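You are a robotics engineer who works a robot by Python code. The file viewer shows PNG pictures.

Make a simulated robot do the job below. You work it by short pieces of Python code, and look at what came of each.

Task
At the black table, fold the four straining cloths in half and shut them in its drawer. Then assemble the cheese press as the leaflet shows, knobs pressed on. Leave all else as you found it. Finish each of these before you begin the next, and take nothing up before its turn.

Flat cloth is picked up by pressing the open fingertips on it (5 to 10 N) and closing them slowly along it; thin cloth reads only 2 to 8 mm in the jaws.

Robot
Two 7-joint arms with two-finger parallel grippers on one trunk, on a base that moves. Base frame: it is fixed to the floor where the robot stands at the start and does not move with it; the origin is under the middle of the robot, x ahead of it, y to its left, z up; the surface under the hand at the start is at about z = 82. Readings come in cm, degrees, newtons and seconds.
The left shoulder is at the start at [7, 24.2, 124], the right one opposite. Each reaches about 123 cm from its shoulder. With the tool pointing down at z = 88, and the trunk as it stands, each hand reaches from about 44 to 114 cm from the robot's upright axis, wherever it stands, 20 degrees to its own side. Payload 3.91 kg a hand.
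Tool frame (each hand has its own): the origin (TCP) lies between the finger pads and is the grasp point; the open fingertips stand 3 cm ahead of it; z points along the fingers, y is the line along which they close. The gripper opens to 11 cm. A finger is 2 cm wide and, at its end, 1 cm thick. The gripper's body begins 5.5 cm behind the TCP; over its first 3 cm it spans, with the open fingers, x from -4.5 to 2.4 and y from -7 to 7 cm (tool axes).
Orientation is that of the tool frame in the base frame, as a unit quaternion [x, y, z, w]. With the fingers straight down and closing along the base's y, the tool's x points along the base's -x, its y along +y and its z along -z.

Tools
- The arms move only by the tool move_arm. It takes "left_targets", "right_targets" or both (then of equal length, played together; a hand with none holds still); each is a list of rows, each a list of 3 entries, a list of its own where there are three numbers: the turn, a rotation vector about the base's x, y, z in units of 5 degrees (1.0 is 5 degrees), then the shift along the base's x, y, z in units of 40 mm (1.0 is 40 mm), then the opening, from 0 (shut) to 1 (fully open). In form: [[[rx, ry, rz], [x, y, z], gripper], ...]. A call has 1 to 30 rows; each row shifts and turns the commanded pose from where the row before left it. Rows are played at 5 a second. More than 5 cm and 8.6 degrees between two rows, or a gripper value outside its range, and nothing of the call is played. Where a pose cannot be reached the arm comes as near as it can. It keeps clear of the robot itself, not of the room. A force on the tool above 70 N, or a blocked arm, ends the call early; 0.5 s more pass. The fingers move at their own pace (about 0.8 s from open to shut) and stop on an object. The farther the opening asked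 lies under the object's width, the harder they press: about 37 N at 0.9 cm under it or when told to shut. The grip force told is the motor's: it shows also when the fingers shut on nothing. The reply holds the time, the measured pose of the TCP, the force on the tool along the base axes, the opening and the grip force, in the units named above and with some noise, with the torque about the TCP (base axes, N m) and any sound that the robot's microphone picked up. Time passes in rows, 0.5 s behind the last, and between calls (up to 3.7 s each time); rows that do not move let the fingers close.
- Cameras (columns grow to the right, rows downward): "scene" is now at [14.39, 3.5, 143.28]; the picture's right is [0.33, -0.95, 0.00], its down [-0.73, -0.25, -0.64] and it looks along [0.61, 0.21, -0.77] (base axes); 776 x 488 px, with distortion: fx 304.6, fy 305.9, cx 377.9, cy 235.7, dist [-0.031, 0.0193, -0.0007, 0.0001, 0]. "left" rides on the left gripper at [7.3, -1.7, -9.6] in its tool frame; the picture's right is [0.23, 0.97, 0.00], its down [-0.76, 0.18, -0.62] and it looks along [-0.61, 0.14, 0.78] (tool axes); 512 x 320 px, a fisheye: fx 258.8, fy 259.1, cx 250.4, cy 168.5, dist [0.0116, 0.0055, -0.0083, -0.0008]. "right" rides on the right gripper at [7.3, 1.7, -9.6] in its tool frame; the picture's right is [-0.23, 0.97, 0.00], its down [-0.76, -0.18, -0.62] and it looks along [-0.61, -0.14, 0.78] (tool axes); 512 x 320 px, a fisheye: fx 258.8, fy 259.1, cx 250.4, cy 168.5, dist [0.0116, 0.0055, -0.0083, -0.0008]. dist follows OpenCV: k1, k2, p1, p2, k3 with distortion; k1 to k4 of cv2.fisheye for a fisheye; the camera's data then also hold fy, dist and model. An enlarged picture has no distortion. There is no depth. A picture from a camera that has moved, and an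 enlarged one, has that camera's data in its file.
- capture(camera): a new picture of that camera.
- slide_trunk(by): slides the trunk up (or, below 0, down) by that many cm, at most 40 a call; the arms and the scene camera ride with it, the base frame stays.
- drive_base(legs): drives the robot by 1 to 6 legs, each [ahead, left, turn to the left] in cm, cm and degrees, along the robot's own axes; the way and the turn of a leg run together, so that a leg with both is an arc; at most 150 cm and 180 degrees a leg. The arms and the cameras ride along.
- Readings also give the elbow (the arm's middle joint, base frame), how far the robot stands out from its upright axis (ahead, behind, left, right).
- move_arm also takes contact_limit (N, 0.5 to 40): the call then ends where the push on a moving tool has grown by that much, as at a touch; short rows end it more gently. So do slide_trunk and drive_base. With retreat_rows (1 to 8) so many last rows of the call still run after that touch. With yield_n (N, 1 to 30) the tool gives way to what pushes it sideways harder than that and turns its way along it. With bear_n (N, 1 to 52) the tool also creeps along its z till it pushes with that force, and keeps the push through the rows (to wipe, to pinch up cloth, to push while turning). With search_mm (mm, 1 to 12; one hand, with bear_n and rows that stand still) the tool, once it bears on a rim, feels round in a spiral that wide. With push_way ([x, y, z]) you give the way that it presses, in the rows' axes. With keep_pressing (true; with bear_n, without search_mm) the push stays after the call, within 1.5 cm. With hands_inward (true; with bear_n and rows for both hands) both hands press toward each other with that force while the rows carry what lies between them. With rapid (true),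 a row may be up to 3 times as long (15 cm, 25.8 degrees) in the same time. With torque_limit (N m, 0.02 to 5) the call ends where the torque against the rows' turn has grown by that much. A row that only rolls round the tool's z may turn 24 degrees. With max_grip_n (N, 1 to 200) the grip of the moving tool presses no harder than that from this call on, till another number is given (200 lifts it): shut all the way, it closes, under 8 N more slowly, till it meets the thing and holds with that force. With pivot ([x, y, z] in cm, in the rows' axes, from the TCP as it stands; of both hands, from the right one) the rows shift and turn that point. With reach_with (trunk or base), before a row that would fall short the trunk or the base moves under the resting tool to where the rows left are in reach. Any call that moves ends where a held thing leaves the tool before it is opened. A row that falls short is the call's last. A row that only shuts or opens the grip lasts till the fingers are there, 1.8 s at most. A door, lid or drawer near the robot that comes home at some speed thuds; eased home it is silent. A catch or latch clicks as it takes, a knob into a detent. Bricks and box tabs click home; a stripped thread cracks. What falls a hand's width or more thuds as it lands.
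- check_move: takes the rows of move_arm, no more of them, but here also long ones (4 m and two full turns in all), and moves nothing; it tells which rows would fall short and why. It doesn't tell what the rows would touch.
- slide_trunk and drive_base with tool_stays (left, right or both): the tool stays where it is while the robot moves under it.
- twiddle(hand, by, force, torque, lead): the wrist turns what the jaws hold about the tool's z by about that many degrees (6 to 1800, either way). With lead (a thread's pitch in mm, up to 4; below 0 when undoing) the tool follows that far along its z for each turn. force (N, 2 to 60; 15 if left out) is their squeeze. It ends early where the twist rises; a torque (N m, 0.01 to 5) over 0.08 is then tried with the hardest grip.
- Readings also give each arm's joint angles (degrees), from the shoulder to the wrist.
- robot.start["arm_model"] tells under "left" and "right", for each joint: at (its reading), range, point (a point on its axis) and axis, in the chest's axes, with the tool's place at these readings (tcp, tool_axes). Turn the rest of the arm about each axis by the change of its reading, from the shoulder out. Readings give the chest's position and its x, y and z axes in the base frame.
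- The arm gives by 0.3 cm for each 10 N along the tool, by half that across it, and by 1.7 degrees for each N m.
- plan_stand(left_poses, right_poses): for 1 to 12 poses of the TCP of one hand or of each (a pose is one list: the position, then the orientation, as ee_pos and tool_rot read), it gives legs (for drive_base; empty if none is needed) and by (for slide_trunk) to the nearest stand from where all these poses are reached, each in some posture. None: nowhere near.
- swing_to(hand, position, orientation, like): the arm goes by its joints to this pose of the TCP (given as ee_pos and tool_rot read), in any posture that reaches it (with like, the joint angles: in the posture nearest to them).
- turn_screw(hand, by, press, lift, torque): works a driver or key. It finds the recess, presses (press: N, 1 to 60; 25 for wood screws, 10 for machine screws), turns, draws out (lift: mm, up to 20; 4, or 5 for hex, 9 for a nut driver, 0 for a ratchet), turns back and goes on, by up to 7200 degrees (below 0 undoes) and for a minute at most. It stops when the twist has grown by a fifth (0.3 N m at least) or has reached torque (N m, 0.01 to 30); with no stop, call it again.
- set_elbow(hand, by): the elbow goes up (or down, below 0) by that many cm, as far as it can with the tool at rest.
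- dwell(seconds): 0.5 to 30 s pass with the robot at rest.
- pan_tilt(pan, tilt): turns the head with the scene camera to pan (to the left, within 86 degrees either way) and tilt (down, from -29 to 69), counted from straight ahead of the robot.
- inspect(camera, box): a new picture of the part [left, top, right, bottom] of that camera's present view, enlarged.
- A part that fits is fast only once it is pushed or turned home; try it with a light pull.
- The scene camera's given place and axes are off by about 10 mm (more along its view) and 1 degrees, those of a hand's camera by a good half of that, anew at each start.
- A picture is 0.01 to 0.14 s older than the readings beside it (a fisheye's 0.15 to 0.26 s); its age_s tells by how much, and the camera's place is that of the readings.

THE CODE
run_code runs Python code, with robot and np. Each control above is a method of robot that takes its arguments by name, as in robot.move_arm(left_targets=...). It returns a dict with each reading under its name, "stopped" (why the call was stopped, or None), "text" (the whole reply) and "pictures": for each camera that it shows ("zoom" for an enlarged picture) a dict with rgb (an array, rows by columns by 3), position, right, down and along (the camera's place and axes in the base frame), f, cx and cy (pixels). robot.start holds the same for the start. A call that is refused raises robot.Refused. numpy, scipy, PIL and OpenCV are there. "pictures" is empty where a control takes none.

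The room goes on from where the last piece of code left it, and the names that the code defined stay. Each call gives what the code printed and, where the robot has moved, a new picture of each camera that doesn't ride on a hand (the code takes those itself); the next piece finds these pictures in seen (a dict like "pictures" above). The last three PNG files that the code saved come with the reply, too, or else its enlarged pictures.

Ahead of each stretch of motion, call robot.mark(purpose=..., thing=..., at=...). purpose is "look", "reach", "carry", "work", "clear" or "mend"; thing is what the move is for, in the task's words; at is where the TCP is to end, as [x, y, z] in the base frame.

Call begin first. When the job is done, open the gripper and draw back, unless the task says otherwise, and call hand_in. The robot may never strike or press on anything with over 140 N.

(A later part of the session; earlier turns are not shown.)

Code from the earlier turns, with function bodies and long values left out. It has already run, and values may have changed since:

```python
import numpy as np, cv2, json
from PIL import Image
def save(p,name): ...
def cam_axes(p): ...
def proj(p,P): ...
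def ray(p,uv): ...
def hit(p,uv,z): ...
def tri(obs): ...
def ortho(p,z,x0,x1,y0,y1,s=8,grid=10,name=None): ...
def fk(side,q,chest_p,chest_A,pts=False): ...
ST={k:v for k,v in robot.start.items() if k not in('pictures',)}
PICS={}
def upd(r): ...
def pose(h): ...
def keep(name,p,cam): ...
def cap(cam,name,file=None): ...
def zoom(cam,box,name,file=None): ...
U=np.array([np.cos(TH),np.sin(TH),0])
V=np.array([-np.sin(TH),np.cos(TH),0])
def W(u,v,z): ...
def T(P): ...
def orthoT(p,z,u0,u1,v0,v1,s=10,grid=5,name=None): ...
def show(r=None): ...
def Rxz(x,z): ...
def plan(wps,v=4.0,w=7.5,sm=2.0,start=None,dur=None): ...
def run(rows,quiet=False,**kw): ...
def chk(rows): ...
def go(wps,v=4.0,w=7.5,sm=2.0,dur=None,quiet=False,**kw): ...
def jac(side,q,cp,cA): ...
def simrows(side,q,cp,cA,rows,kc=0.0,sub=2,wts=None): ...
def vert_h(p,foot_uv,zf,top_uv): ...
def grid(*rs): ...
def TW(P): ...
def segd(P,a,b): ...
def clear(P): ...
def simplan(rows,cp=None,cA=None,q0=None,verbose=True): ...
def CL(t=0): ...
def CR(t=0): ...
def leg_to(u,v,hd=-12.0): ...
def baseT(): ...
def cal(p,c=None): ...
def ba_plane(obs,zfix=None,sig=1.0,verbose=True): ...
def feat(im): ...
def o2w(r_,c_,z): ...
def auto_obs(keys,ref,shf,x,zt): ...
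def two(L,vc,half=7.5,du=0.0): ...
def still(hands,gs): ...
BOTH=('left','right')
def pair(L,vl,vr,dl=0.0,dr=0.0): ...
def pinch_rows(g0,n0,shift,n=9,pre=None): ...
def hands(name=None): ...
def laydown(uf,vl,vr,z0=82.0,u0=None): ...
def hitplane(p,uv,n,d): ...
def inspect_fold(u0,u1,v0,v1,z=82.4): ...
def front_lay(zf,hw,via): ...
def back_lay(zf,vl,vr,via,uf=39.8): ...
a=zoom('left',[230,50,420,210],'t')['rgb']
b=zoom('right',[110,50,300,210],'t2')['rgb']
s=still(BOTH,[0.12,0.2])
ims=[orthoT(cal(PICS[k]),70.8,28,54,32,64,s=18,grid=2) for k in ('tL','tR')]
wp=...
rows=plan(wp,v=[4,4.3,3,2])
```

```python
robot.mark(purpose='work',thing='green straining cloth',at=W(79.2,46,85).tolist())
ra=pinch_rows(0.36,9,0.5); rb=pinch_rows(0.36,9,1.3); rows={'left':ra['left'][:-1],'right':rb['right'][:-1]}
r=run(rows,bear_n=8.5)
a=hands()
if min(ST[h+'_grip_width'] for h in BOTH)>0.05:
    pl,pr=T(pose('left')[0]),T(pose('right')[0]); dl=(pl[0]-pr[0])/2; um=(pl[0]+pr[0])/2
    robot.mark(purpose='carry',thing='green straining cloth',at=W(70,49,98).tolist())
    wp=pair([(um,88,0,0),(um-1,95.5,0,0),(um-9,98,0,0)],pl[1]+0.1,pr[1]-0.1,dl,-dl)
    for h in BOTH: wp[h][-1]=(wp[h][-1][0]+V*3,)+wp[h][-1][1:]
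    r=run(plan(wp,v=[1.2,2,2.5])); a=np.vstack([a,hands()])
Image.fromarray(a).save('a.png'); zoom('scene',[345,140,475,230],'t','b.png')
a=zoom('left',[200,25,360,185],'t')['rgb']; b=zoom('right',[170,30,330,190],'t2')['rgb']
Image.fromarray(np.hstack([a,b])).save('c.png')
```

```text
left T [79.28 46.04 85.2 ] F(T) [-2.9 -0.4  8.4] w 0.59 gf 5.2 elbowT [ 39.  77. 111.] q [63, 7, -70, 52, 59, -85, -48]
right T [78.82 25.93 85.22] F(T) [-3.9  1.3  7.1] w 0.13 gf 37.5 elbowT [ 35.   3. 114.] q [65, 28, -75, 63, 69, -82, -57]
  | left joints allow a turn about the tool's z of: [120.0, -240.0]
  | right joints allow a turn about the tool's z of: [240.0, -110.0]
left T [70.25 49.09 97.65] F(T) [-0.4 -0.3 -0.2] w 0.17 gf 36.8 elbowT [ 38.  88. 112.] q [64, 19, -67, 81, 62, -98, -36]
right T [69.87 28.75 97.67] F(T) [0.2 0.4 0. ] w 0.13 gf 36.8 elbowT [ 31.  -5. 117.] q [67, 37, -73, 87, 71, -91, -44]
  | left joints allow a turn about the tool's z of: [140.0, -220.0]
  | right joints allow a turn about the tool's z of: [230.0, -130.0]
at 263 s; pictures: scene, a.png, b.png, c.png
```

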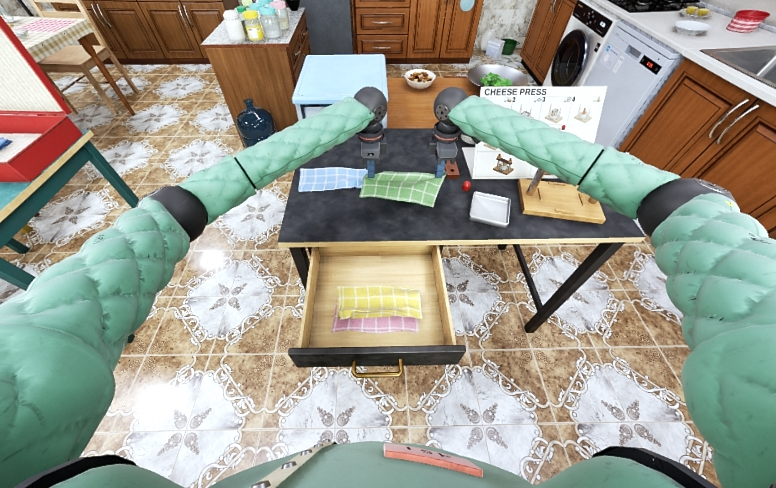

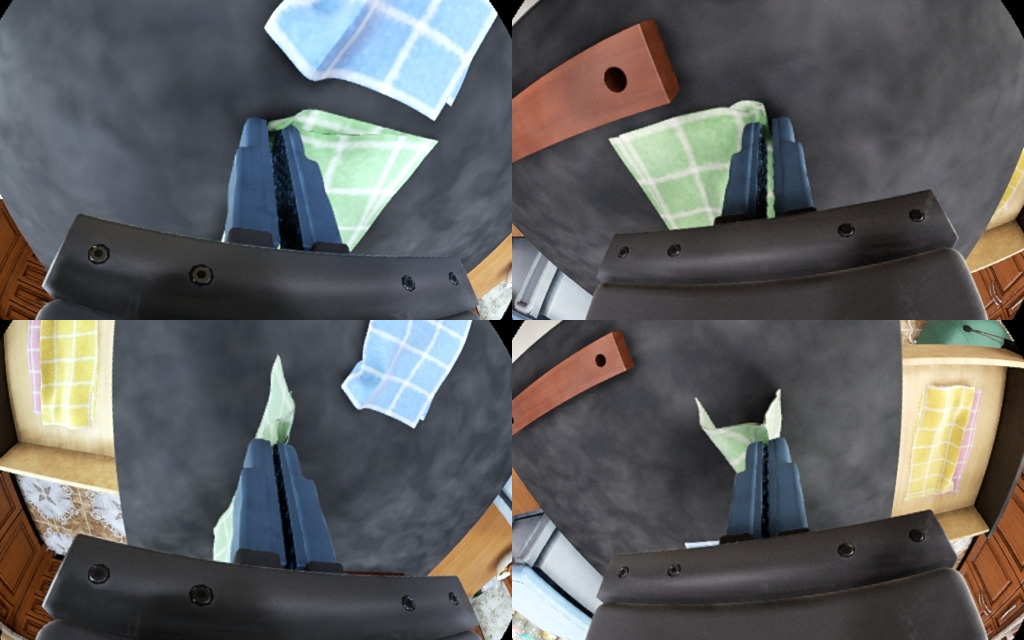

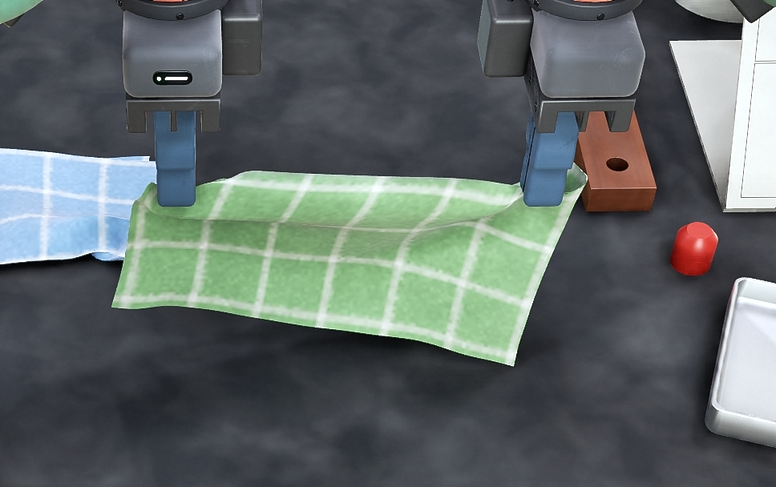

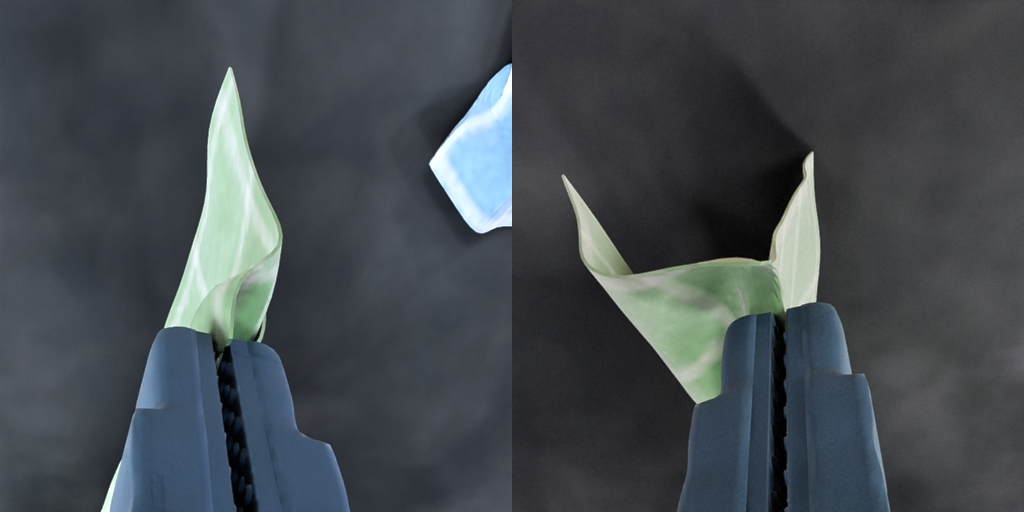

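```python
pl,pr=T(pose('left')[0]),T(pose('right')[0]); hw=np.linalg.norm(pl-pr)/2+0.05
robot.mark(purpose='carry',thing='green straining cloth',at=W(38.7,58.3,76.3).tolist())
wp=pair([(58,99,0,0),(50,97,0,0),(49.3,91,0,0),(52,88,0,0),(51.5,86,4,0),(47,83,13,0),(42,78.6,24,0),(38.7,76.3,30,0)],48.1+hw,48.1-hw)
for h in BOTH: wp[h][0]=(wp[h][0][0]-V*2.5,)+wp[h][0][1:]
rows=plan(wp,v=[3.2,3,2.5,1.5,1.2,1.8,1.8,1.5]); chk(rows)
r=run(rows); hands()
ims=[orthoT(cal(PICS[k]),71,30,56,32,64,s=18,grid=2) for k in ('tL','tR')]
Image.fromarray(np.hstack(ims)).save('c.png')
a=zoom('left',[230,50,420,210],'t')['rgb']; b=zoom('right',[110,50,300,210],'t2')['rgb']
Image.fromarray(np.hstack([a,b])).save('a.png'); zoom('scene',[330,255,430,325],'t3','b.png')
```

```text
26 rows: every row is in reach
left T [38.77 58.28 76.19] F(T) [ 0.1 -0.1  0.3] w 0.17 gf 37.1 elbowT [ 16. 106.  99.] q [35, 41, -80, 120, 11, -81, -9]
right T [38.76 37.77 76.37] F(T) [-0.   0.7  0.1] w 0.13 gf 36.7 elbowT [ 17. -10. 103.] q [42, 44, -88, 121, 13, -77, -5]
  | left joints allow a turn about the tool's z of: [220.0, -220.0]
  | right joints allow a turn about the tool's z of: [250.0, -210.0]
at 269 s; pictures: scene, c.png, a.png, b.png
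```

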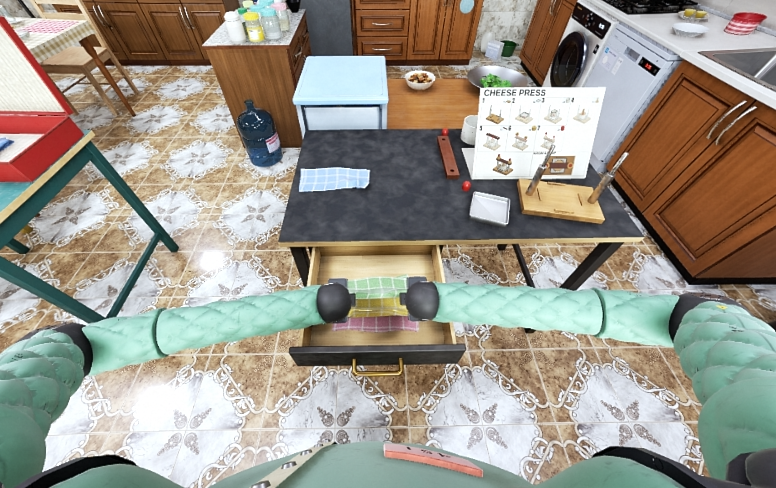

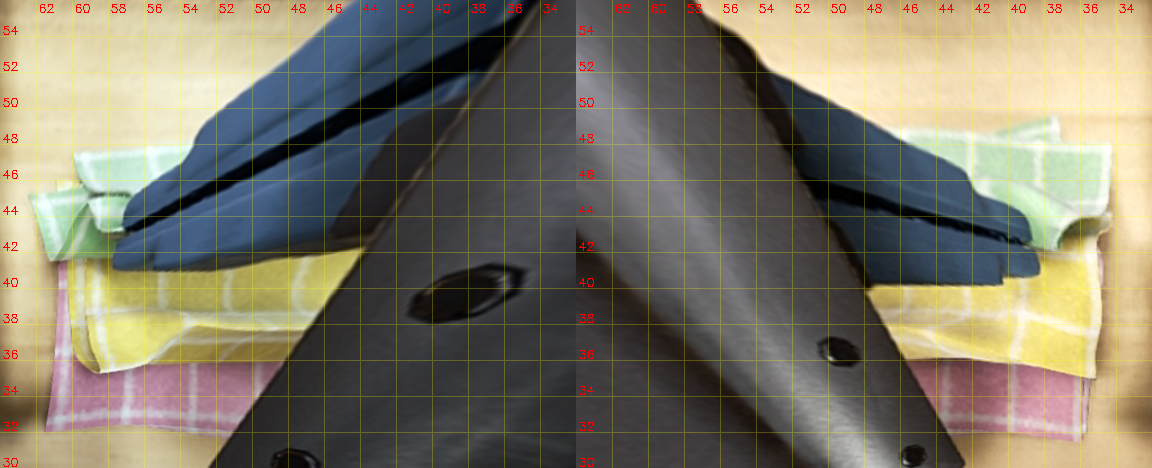

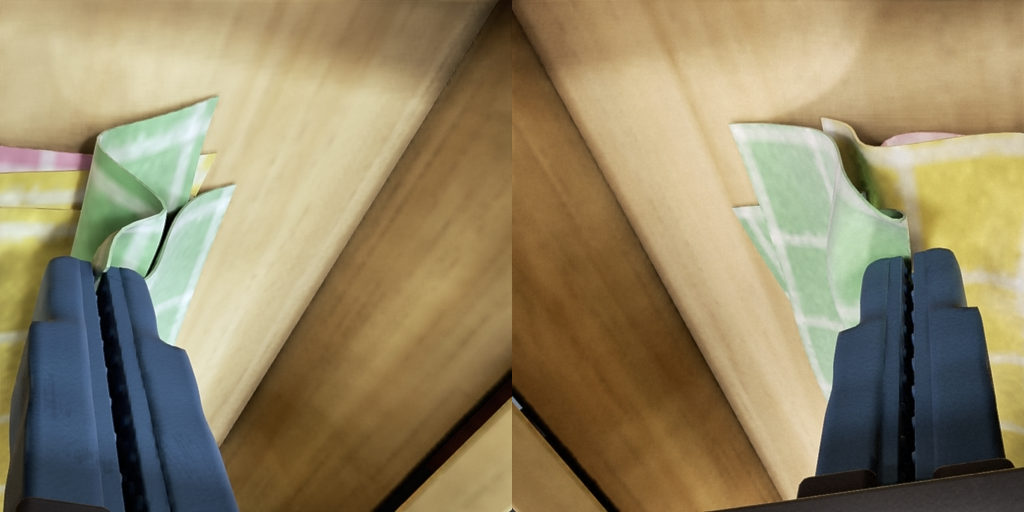

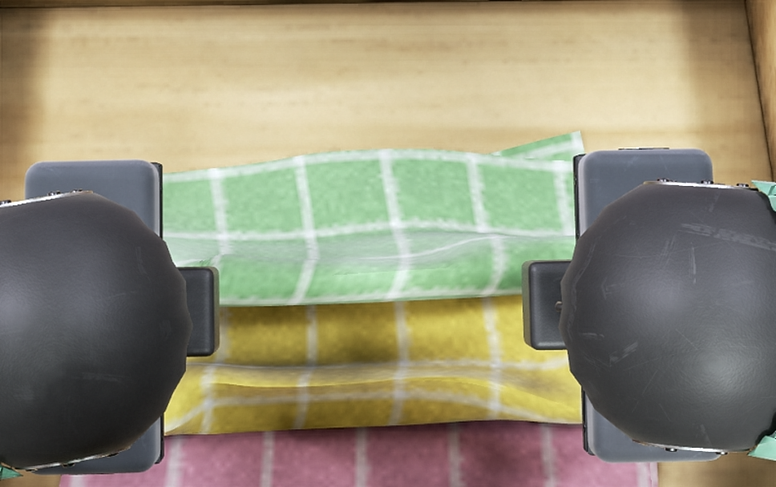

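```python
r=run(plan(pair([(36.2,75.2,28,0)],48.1+hw+0.1,48.1-hw-0.1),v=1.0,sm=1.2)); hands()
ims=[orthoT(cal(PICS[k]),71,28,54,32,64,s=18,grid=2) for k in ('tL','tR')]
Image.fromarray(np.hstack(ims)).save('c.png')
a=zoom('left',[230,50,420,210],'t')['rgb']; b=zoom('right',[110,50,300,210],'t2')['rgb']
Image.fromarray(np.hstack([a,b])).save('a.png'); zoom('scene',[330,262,430,332],'t3','b.png')
```

```text
left T [36.17 58.46 75.21] F(T) [ 0.3 -0.8  0.1] w 0.17 gf 37.2 elbowT [ 15. 107.  98.] q [34, 41, -81, 121, 11, -81, -8]
right T [36.14 37.84 75.16] F(T) [0.  1.3 0.4] w 0.13 gf 36.9 elbowT [ 16. -10. 103.] q [41, 44, -89, 122, 13, -78, -4]
  | left joints allow a turn about the tool's z of: [220.0, -220.0]
  | right joints allow a turn about the tool's z of: [250.0, -210.0]
at 271 s; pictures: scene, c.png, a.png, b.png
```

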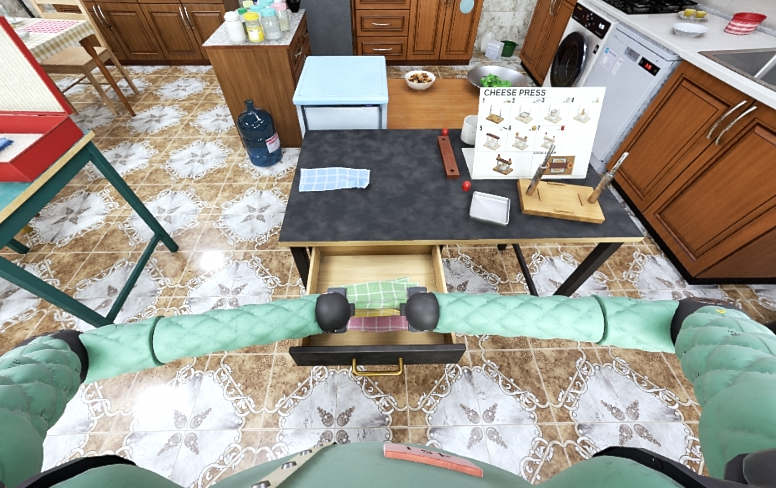

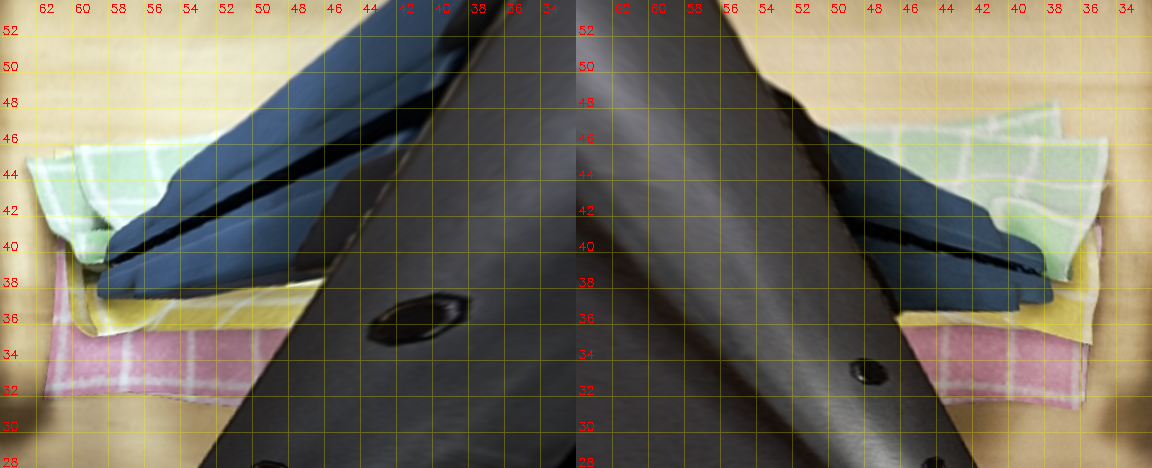

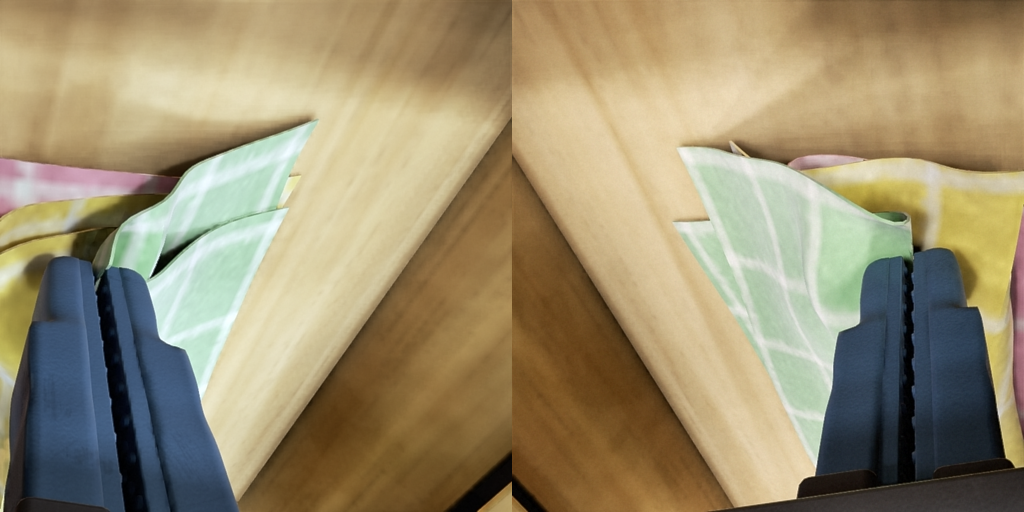

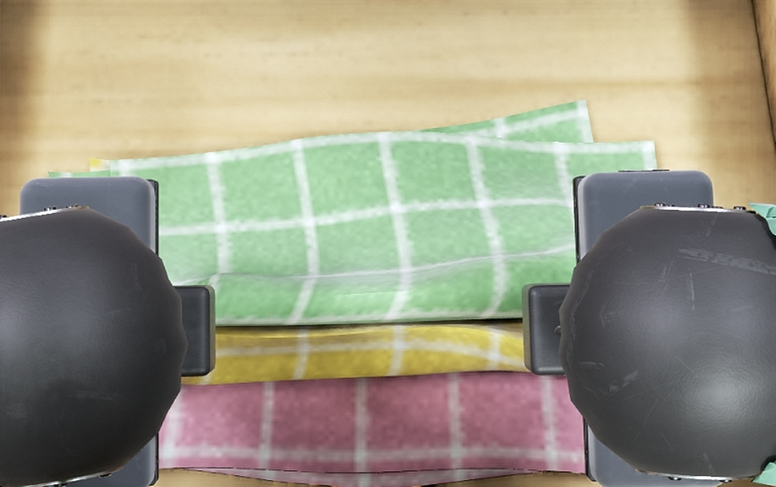

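```python
robot.mark(purpose='clear',thing='green straining cloth',at=W(35,58,84).tolist())
rows=plan(pair([(33.6,76.0,12,0.24),(36,84,3,0.3)],48.1+hw,48.1-hw),v=[1.0,2.5],sm=1.2)
s=still(BOTH,[0.12,0.2]); r=run({h:s[h]+[[x[0],x[1],max(x[2],0.2)] for x in rows[h]] for h in BOTH})
hands(); ims=[orthoT(cal(PICS[k]),71.5,28,54,32,64,s=18,grid=2) for k in ('tL','tR')]
Image.fromarray(np.hstack(ims)).save('c.png')
a=zoom('left',[190,20,420,240],'t')['rgb']; b=zoom('right',[110,20,340,240],'t2')['rgb']
Image.fromarray(np.hstack([a,b])).save('a.png'); zoom('scene',[330,262,430,332],'t3','b.png')
```

```text
left T [35.94 58.29 84.01] F(T) [-0.   0.1 -0.1] w 3.17 gf 0.0 elbowT [ 20. 106. 102.] q [41, 41, -73, 124, 47, -94, -14]
right T [36.03 37.91 84.02] F(T) [0.2 0.1 0.2] w 3.23 gf 0.1 elbowT [ 21. -10. 107.] q [49, 44, -82, 124, 51, -88, -12]
  | left joints allow a turn about the tool's z of: [190.0, -220.0]
  | right joints allow a turn about the tool's z of: [220.0, -190.0]
at 274 s; pictures: scene, c.png, a.png, b.png
```

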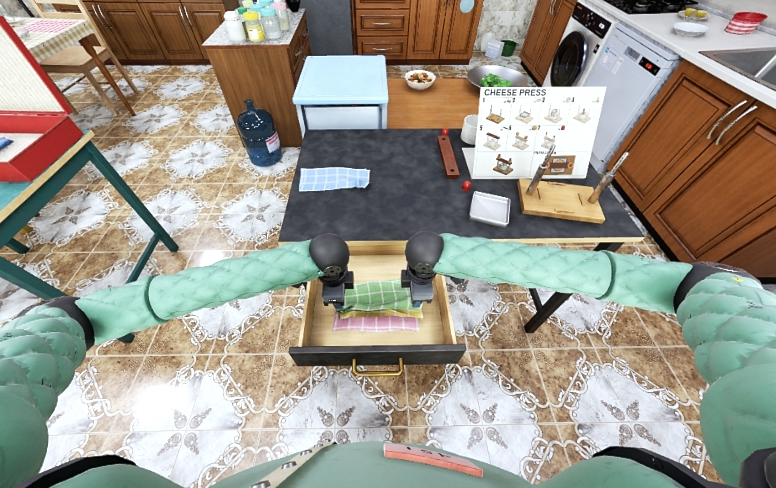

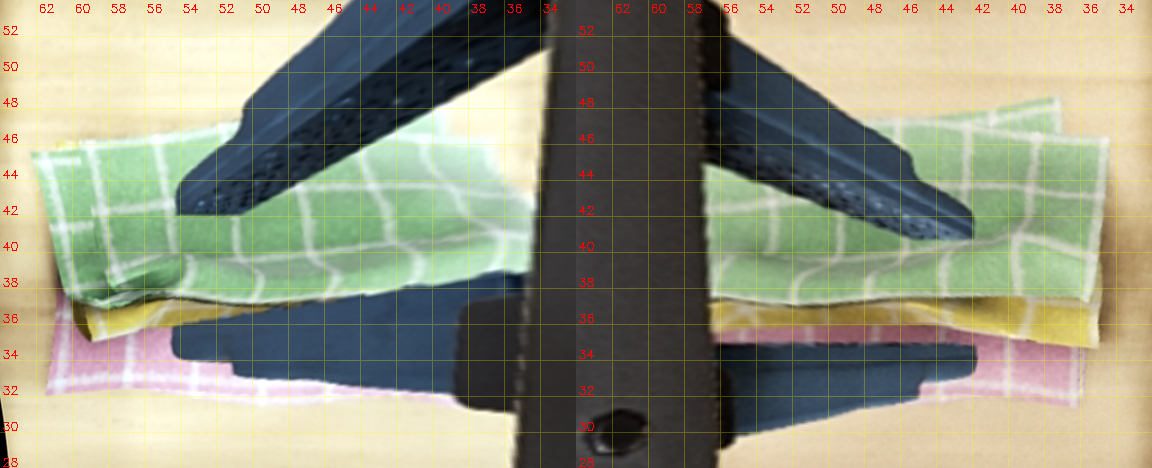

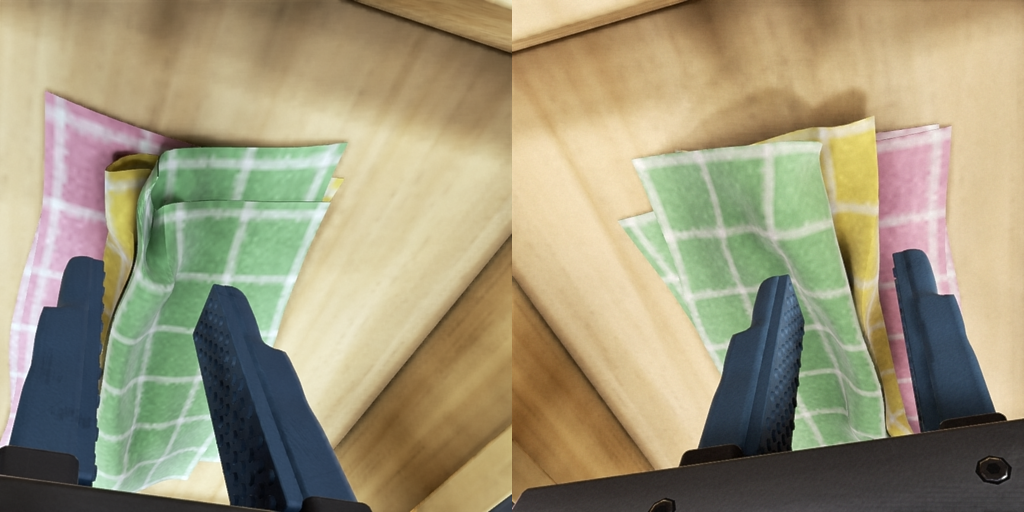

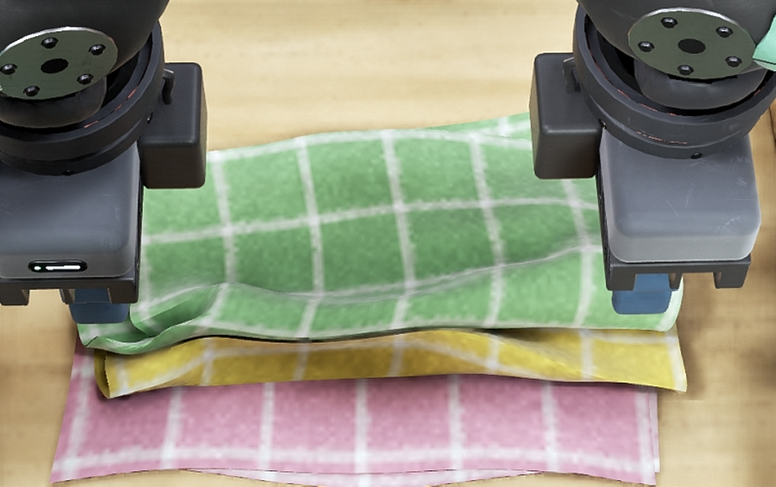

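```python
zl,zr,zs=cal(PICS['t']),cal(PICS['t2']),cal(PICS['t3'])
for nm,o in [('green line2 x col3',[(zr,(305,367)),(zs,(406,292))]),('green line2 x col1',[(zr,(257,232)),(zs,(590,246))]),('green fold right end',[(zr,(309,143)),(zs,(672,329))]),
             ('green line1 x col1',[(zr,(205,232)),(zs,(580,205))]),('yellow fold right',[(zr,(362,117)),(zs,(685,391))]),('yellow fold left',[(zl,(107,168)),(zs,(108,397))]),
             ('green line2 x col5',[(zl,(170,278)),(zs,(230,284))]),('pink corner',[(zl,(46,91)),(zs,(50,483))])]:
    X_,e=tri(o); print(nm,T(X_).round(1),e)
im=Image.open('d.png'); im.save('a.png')
```

```text
green line2 x col3 [39.2 46.6 73.7] [0.95, 0.95]
green line2 x col1 [40.3 38.6 73.4] [0.06, 0.06]
green fold right end [37.  35.4 72.3] [0.1, 0.1]
green line1 x col1 [43.4 38.6 71.8] [0.21, 0.21]
yellow fold right [34.6 35.  71.5] [0.07, 0.07]
yellow fold left [35.2 58.9 70.9] [0.07, 0.07]
green line2 x col5 [39.8 53.9 71.3] [0.1, 0.1]
pink corner [32.  61.2 69.7] [0.05, 0.05]
at 274 s; pictures: a.png
```

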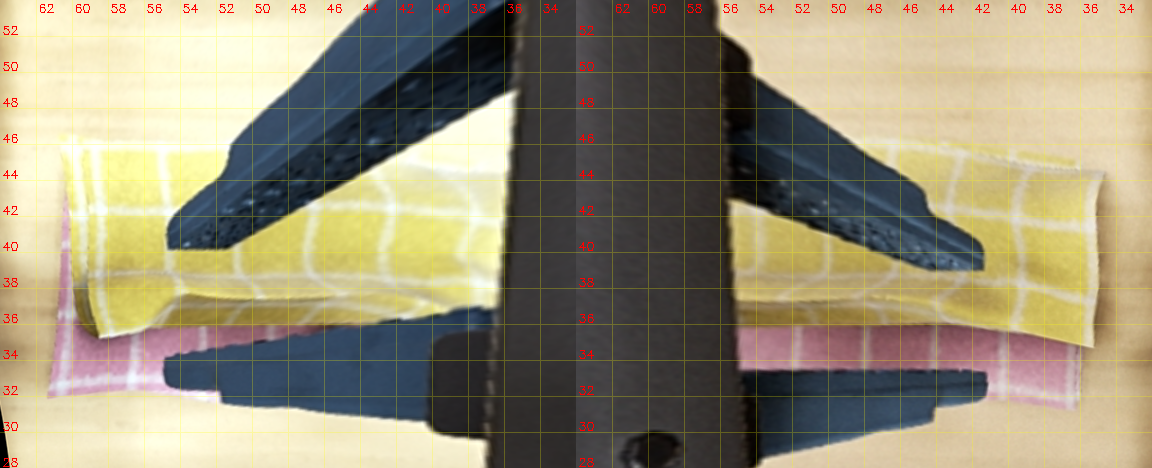

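```python
robot.mark(purpose='reach',thing='blue straining cloth',at=W(77.6,73.4,85).tolist())
wp={'left':[(W(45,62,90.5),CL(0),0.36),(W(72,72,91),CL(0),0.36),(W(77.5,73.3,89.5),CL(0),0.36),(W(77.5,73.3,87.4),CL(0),0.36)],
    'right':[(W(45,41.6,90.5),CR(0),0.36),(W(73,51.6,91),CR(0),0.36),(W(78.3,53.2,89.5),CR(0),0.36),(W(78.3,53.2,87.6),CR(0),0.36)]}
rows=plan(wp,v=[4,4.3,3,2]); chk(rows); r=run(rows)
inspect_fold(72,94,46,78); zoom('scene',[315,262,445,345],'t','b.png')
```

```text
15 rows: every row is in reach
left T [77.57 73.39 87.45] F(T) [-0.1 -0.  -0.1] w 4.09 gf 0.2 elbowT [ 33.  98. 111.] q [60, 31, -66, 69, 63, -87, -56]
right T [78.23 53.14 87.56] F(T) [0.2 0.1 0.5] w 3.93 gf 0.0 elbowT [ 39.  20. 113.] q [67, 9, -76, 56, 65, -85, -45]
  | left joints allow a turn about the tool's z of: [110.0, -270.0]
  | right joints allow a turn about the tool's z of: [230.0, -120.0]
at 278 s; pictures: scene, a.png, c.png, b.png
```

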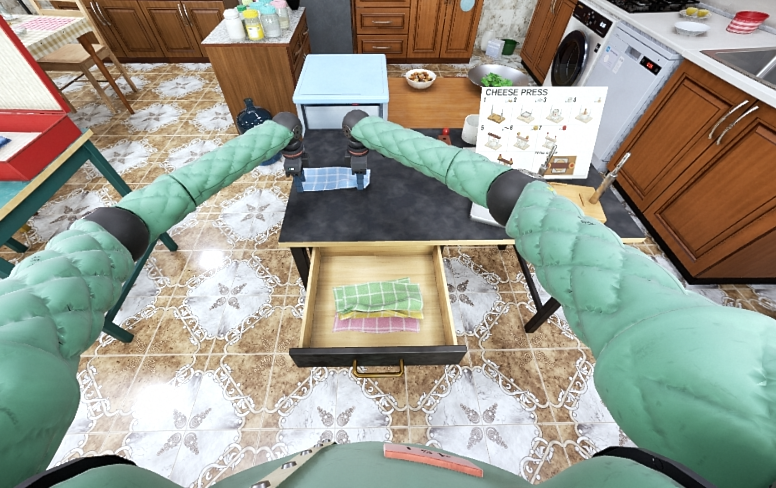

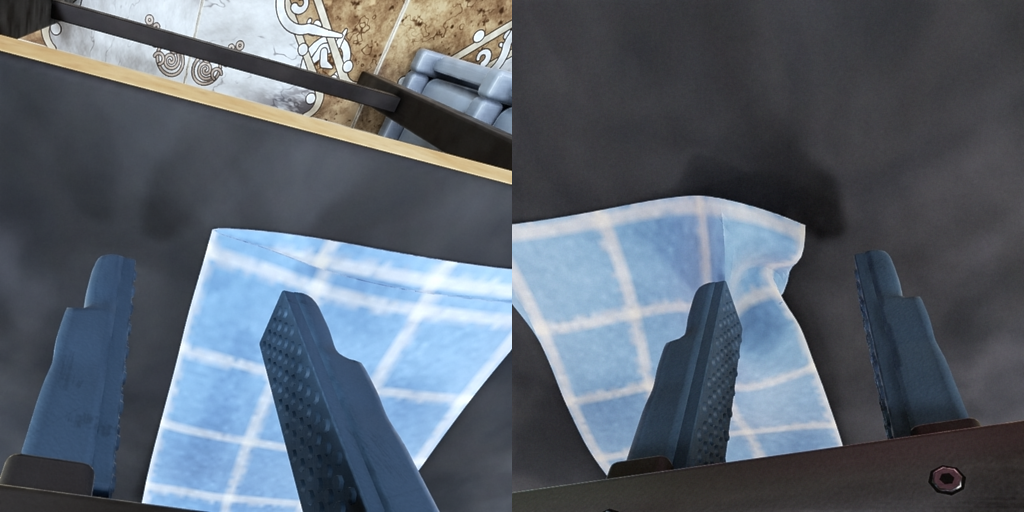

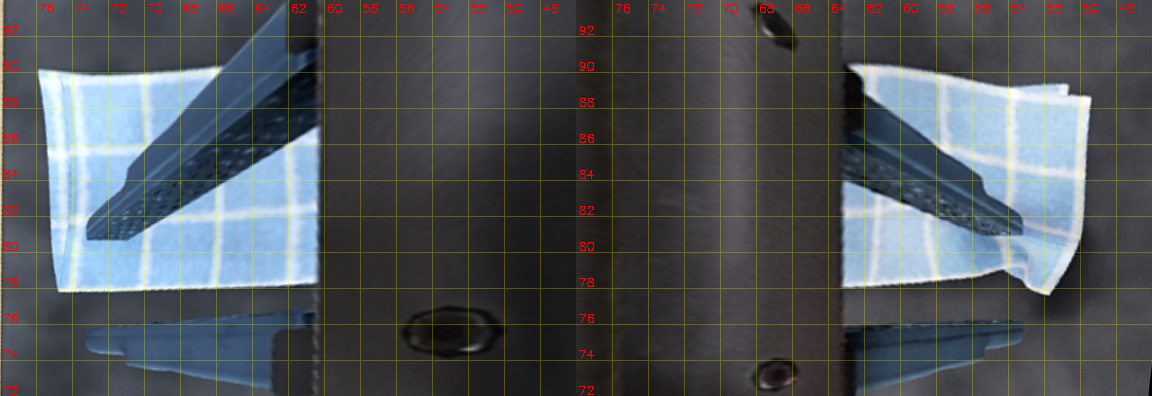

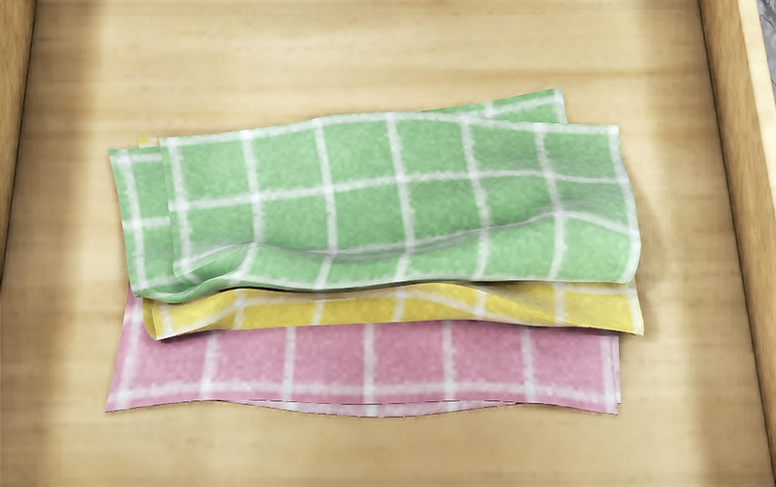

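```python
robot.mark(purpose='work',thing='blue straining cloth',at=W(80,73.3,85).tolist())
ra=pinch_rows(0.36,10,2.7,pre={'left':-0.15*U-0.3*V,'right':[0,0,0]}); rb=pinch_rows(0.36,10,1.6); rows={'left':ra['left'][:-1],'right':rb['right'][:-1]}
tl=(np.radians(1.5)*(-V)/np.radians(5)).tolist()
rows['left'][0]=[tl,rows['left'][0][1],0.36]
r=run(rows,bear_n=8.5)
a=hands()
if min(ST[h+'_grip_width'] for h in BOTH)>0.05:
    pl,pr=T(pose('left')[0]),T(pose('right')[0]); dl=(pl[0]-pr[0])/2; um=(pl[0]+pr[0])/2
    robot.mark(purpose='carry',thing='blue straining cloth',at=W(70,70,98.5).tolist())
    wp=pair([(um,88,0,0),(um-1,96,0,0),(um-9,98.7,0,0)],pl[1]+0.1,pr[1]-0.1,dl,-dl)
    for h in BOTH: wp[h][-1]=(wp[h][-1][0]-V*3,)+wp[h][-1][1:]
    r=run(plan(wp,v=[1.2,2,2.5])); a=np.vstack([a,hands()])
Image.fromarray(a).save('a.png'); zoom('scene',[275,140,405,230],'t','b.png')
a=zoom('left',[200,25,360,185],'t')['rgb']; b=zoom('right',[170,30,330,190],'t2')['rgb']
Image.fromarray(np.hstack([a,b])).save('c.png')
```

```text
left T [80.04 73.06 85.14] F(T) [-5.7 -0.6  7.9] w 0.23 gf 10.6 elbowT [ 34.  95. 111.] q [60, 27, -66, 62, 62, -84, -59]
right T [79.76 53.24 85.19] F(T) [-5.3 -0.   9.4] w 0.53 gf 8.5 elbowT [ 39.  23. 113.] q [66, 6, -76, 49, 64, -83, -48]
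  | left joints allow a turn about the tool's z of: [110.0, -270.0]
  | right joints allow a turn about the tool's z of: [230.0, -120.0]
left T [71.18 70.22 98.26] F(T) [-0.1  0.1 -0.1] w 0.23 gf 9.1 elbowT [ 32. 102. 114.] q [62, 35, -63, 86, 66, -97, -46]
right T [70.89 50.1  98.32] F(T) [0.7 0.2 0.1] w 0.2 gf 36.7 elbowT [ 38.  11. 115.] q [68, 19, -72, 79, 67, -95, -35]
  | left joints allow a turn about the tool's z of: [120.0, -230.0]
  | right joints allow a turn about the tool's z of: [220.0, -140.0]
at 285 s; pictures: scene, a.png, b.png, c.png
```

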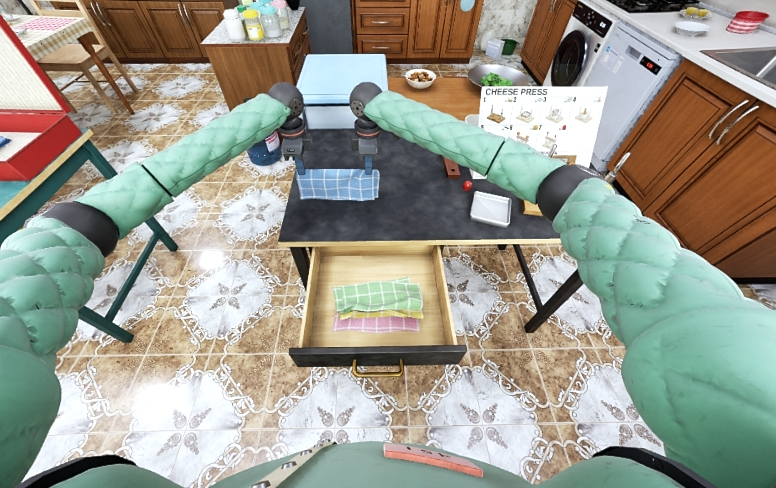

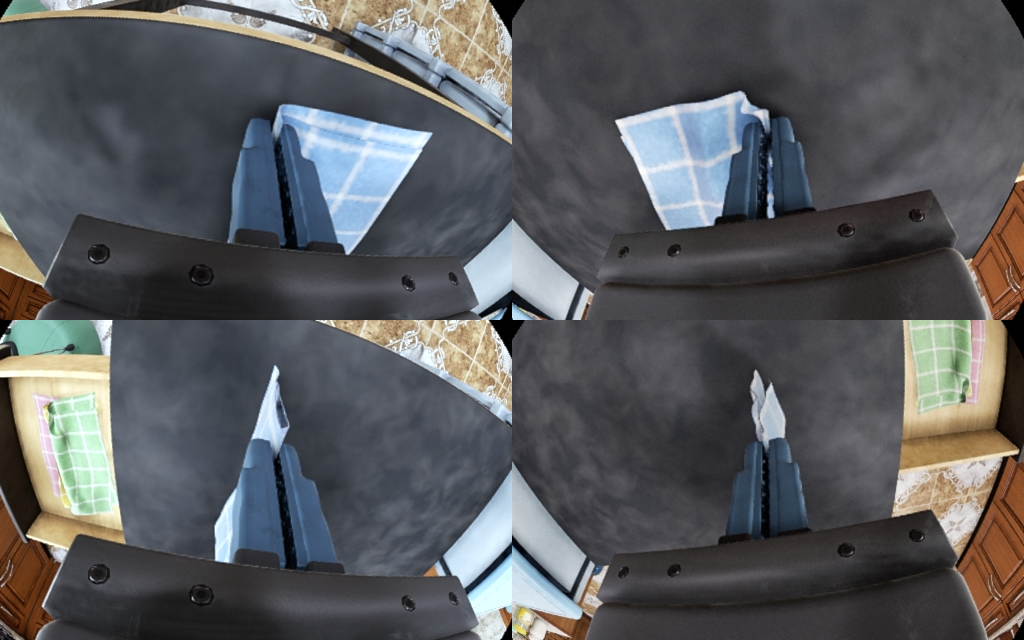

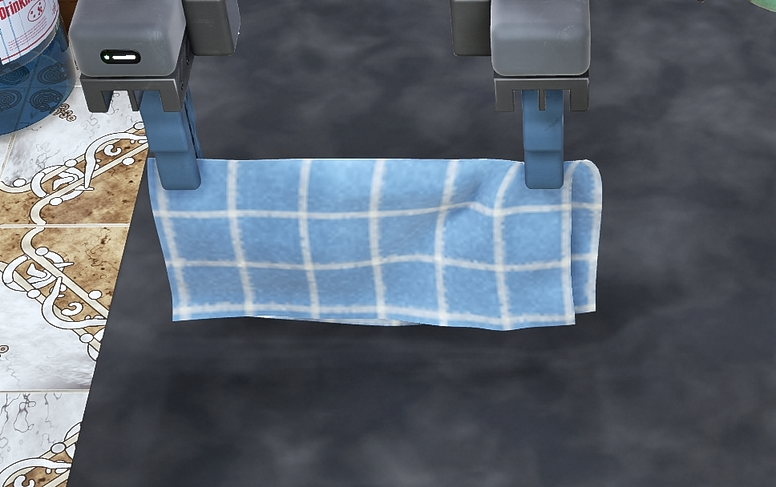

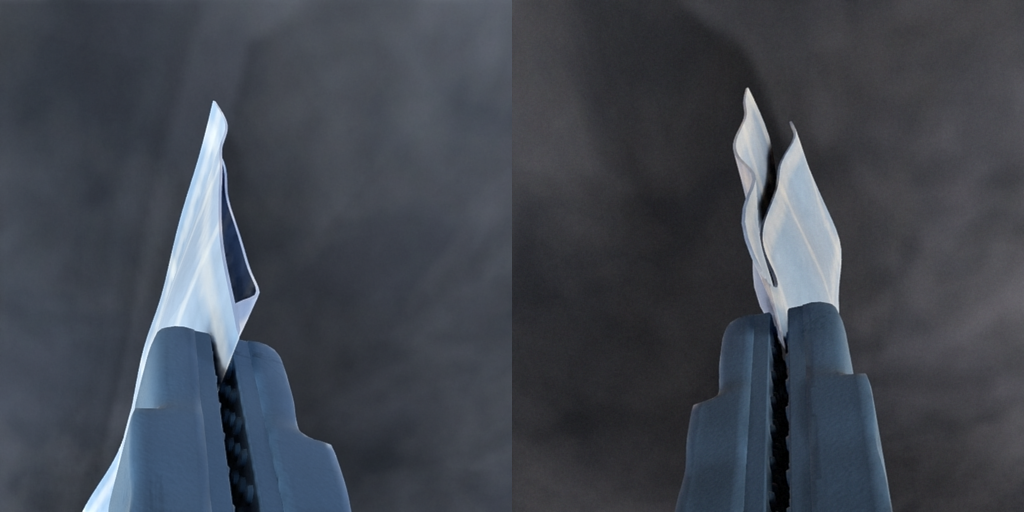

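```python
pl,pr=T(pose('left')[0]),T(pose('right')[0]); hw=np.linalg.norm(pl-pr)/2+0.08
robot.mark(purpose='carry',thing='blue straining cloth',at=W(37.3,58.3,76).tolist())
wp=pair([(52,98,0,0),(42,96,0,0),(29,90,0,0),(26.6,87,0,0),(26.7,84.3,-2,0),(31,80.7,-10,0),(35,77.4,-18,0),(37.3,76.0,-24,0)],48.3+hw,48.3-hw)
for h in BOTH: wp[h][0]=(wp[h][0][0]+V*4,)+wp[h][0][1:]
rows=plan(wp,v=[3.8,3.8,3.4,1.5,1.3,1.8,1.8,1.5]); chk(rows)
r=run(rows); hands(); zoom('scene',[325,275,435,350],'t','b.png')
ims=[orthoT(cal(PICS[k]),70.5,22,46,32,64,s=18,grid=2) for k in ('tL','tR')]
Image.fromarray(np.hstack(ims)).save('c.png')
a=zoom('left',[115,20,310,170],'t')['rgb']; b=zoom('right',[210,30,405,180],'t2')['rgb']
Image.fromarray(np.hstack([a,b])).save('a.png')
```

```text
27 rows: every row is in reach
left T [37.29 58.45 75.98] F(T) [-0.9 -1.7 -0.2] w 0.23 gf 9.2 elbowT [ 20. 102.  99.] q [40, 36, -72, 106, 69, -97, -25]
right T [37.32 38.14 75.98] F(T) [0.9 1.3 0.5] w 0.2 gf 37.3 elbowT [ 22.  -6. 103.] q [45, 38, -79, 106, 74, -92, -25]
  | left joints allow a turn about the tool's z of: [150.0, -200.0]
  | right joints allow a turn about the tool's z of: [210.0, -140.0]
at 292 s; pictures: scene, b.png, c.png, a.png
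```

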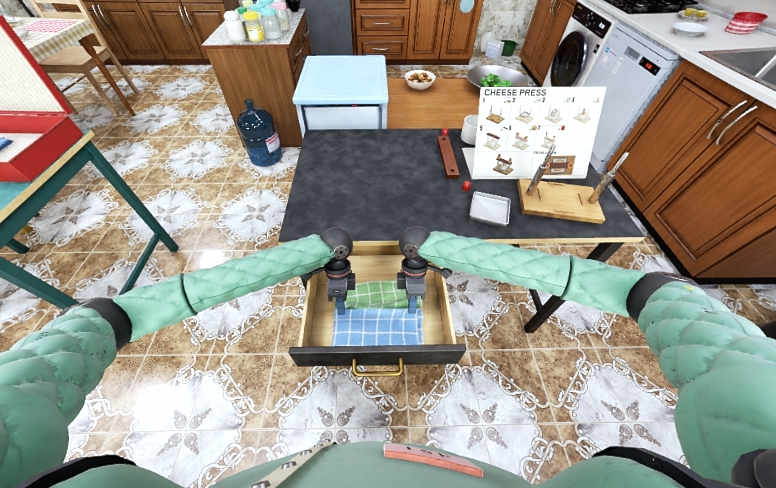

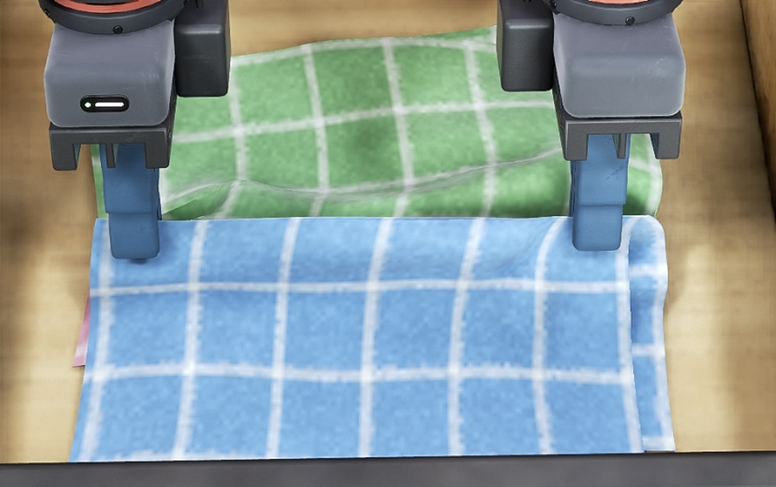

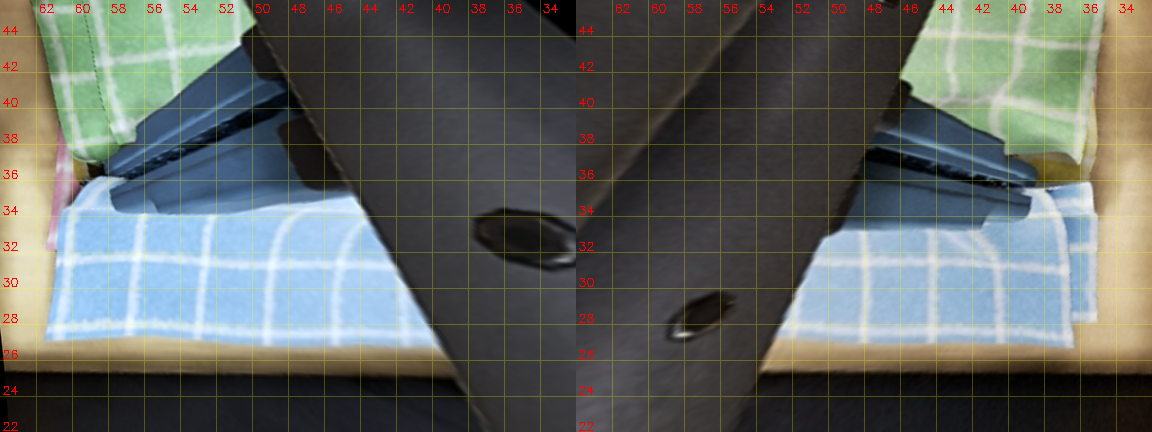

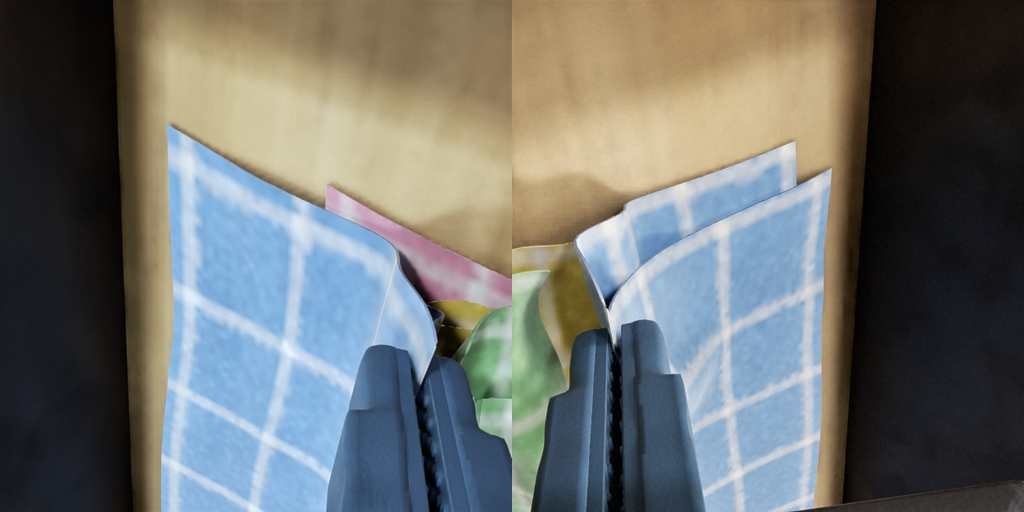

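```python
robot.mark(purpose='clear',thing='blue straining cloth',at=W(39,58,88).tolist())
rows=plan(pair([(39.4,77.6,-18,0.22),(39.5,87,0,0.3)],48.3+hw,48.3-hw),v=[1.0,2.8],sm=1.2)
s=still(BOTH,[0.12]); r=run({h:s[h]+[[x[0],x[1],max(x[2],0.15)] for x in rows[h]] for h in BOTH})
hands(); ims=[orthoT(cal(PICS[k]),71.3,22,52,32,64,s=18,grid=2) for k in ('tL','tR')]
Image.fromarray(np.hstack(ims)).save('c.png')
a=zoom('left',[110,20,370,240],'t')['rgb']; b=zoom('right',[150,20,410,240],'t2')['rgb']
Image.fromarray(np.hstack([a,b])).save('a.png'); zoom('scene',[320,270,440,355],'t3','b.png')
```

```text
left T [39.51 58.43 87.06] F(T) [-0.   0.2 -0.1] w 3.33 gf 0.0 elbowT [ 22. 106. 104.] q [45, 40, -71, 121, 54, -96, -16]
right T [39.48 38.15 87.03] F(T) [0.4 0.3 0.3] w 3.3 gf 0.1 elbowT [ 22.  -9. 108.] q [51, 43, -79, 121, 57, -91, -15]
  | left joints allow a turn about the tool's z of: [170.0, -210.0]
  | right joints allow a turn about the tool's z of: [210.0, -170.0]
at 295 s; pictures: scene, c.png, a.png, b.png
```

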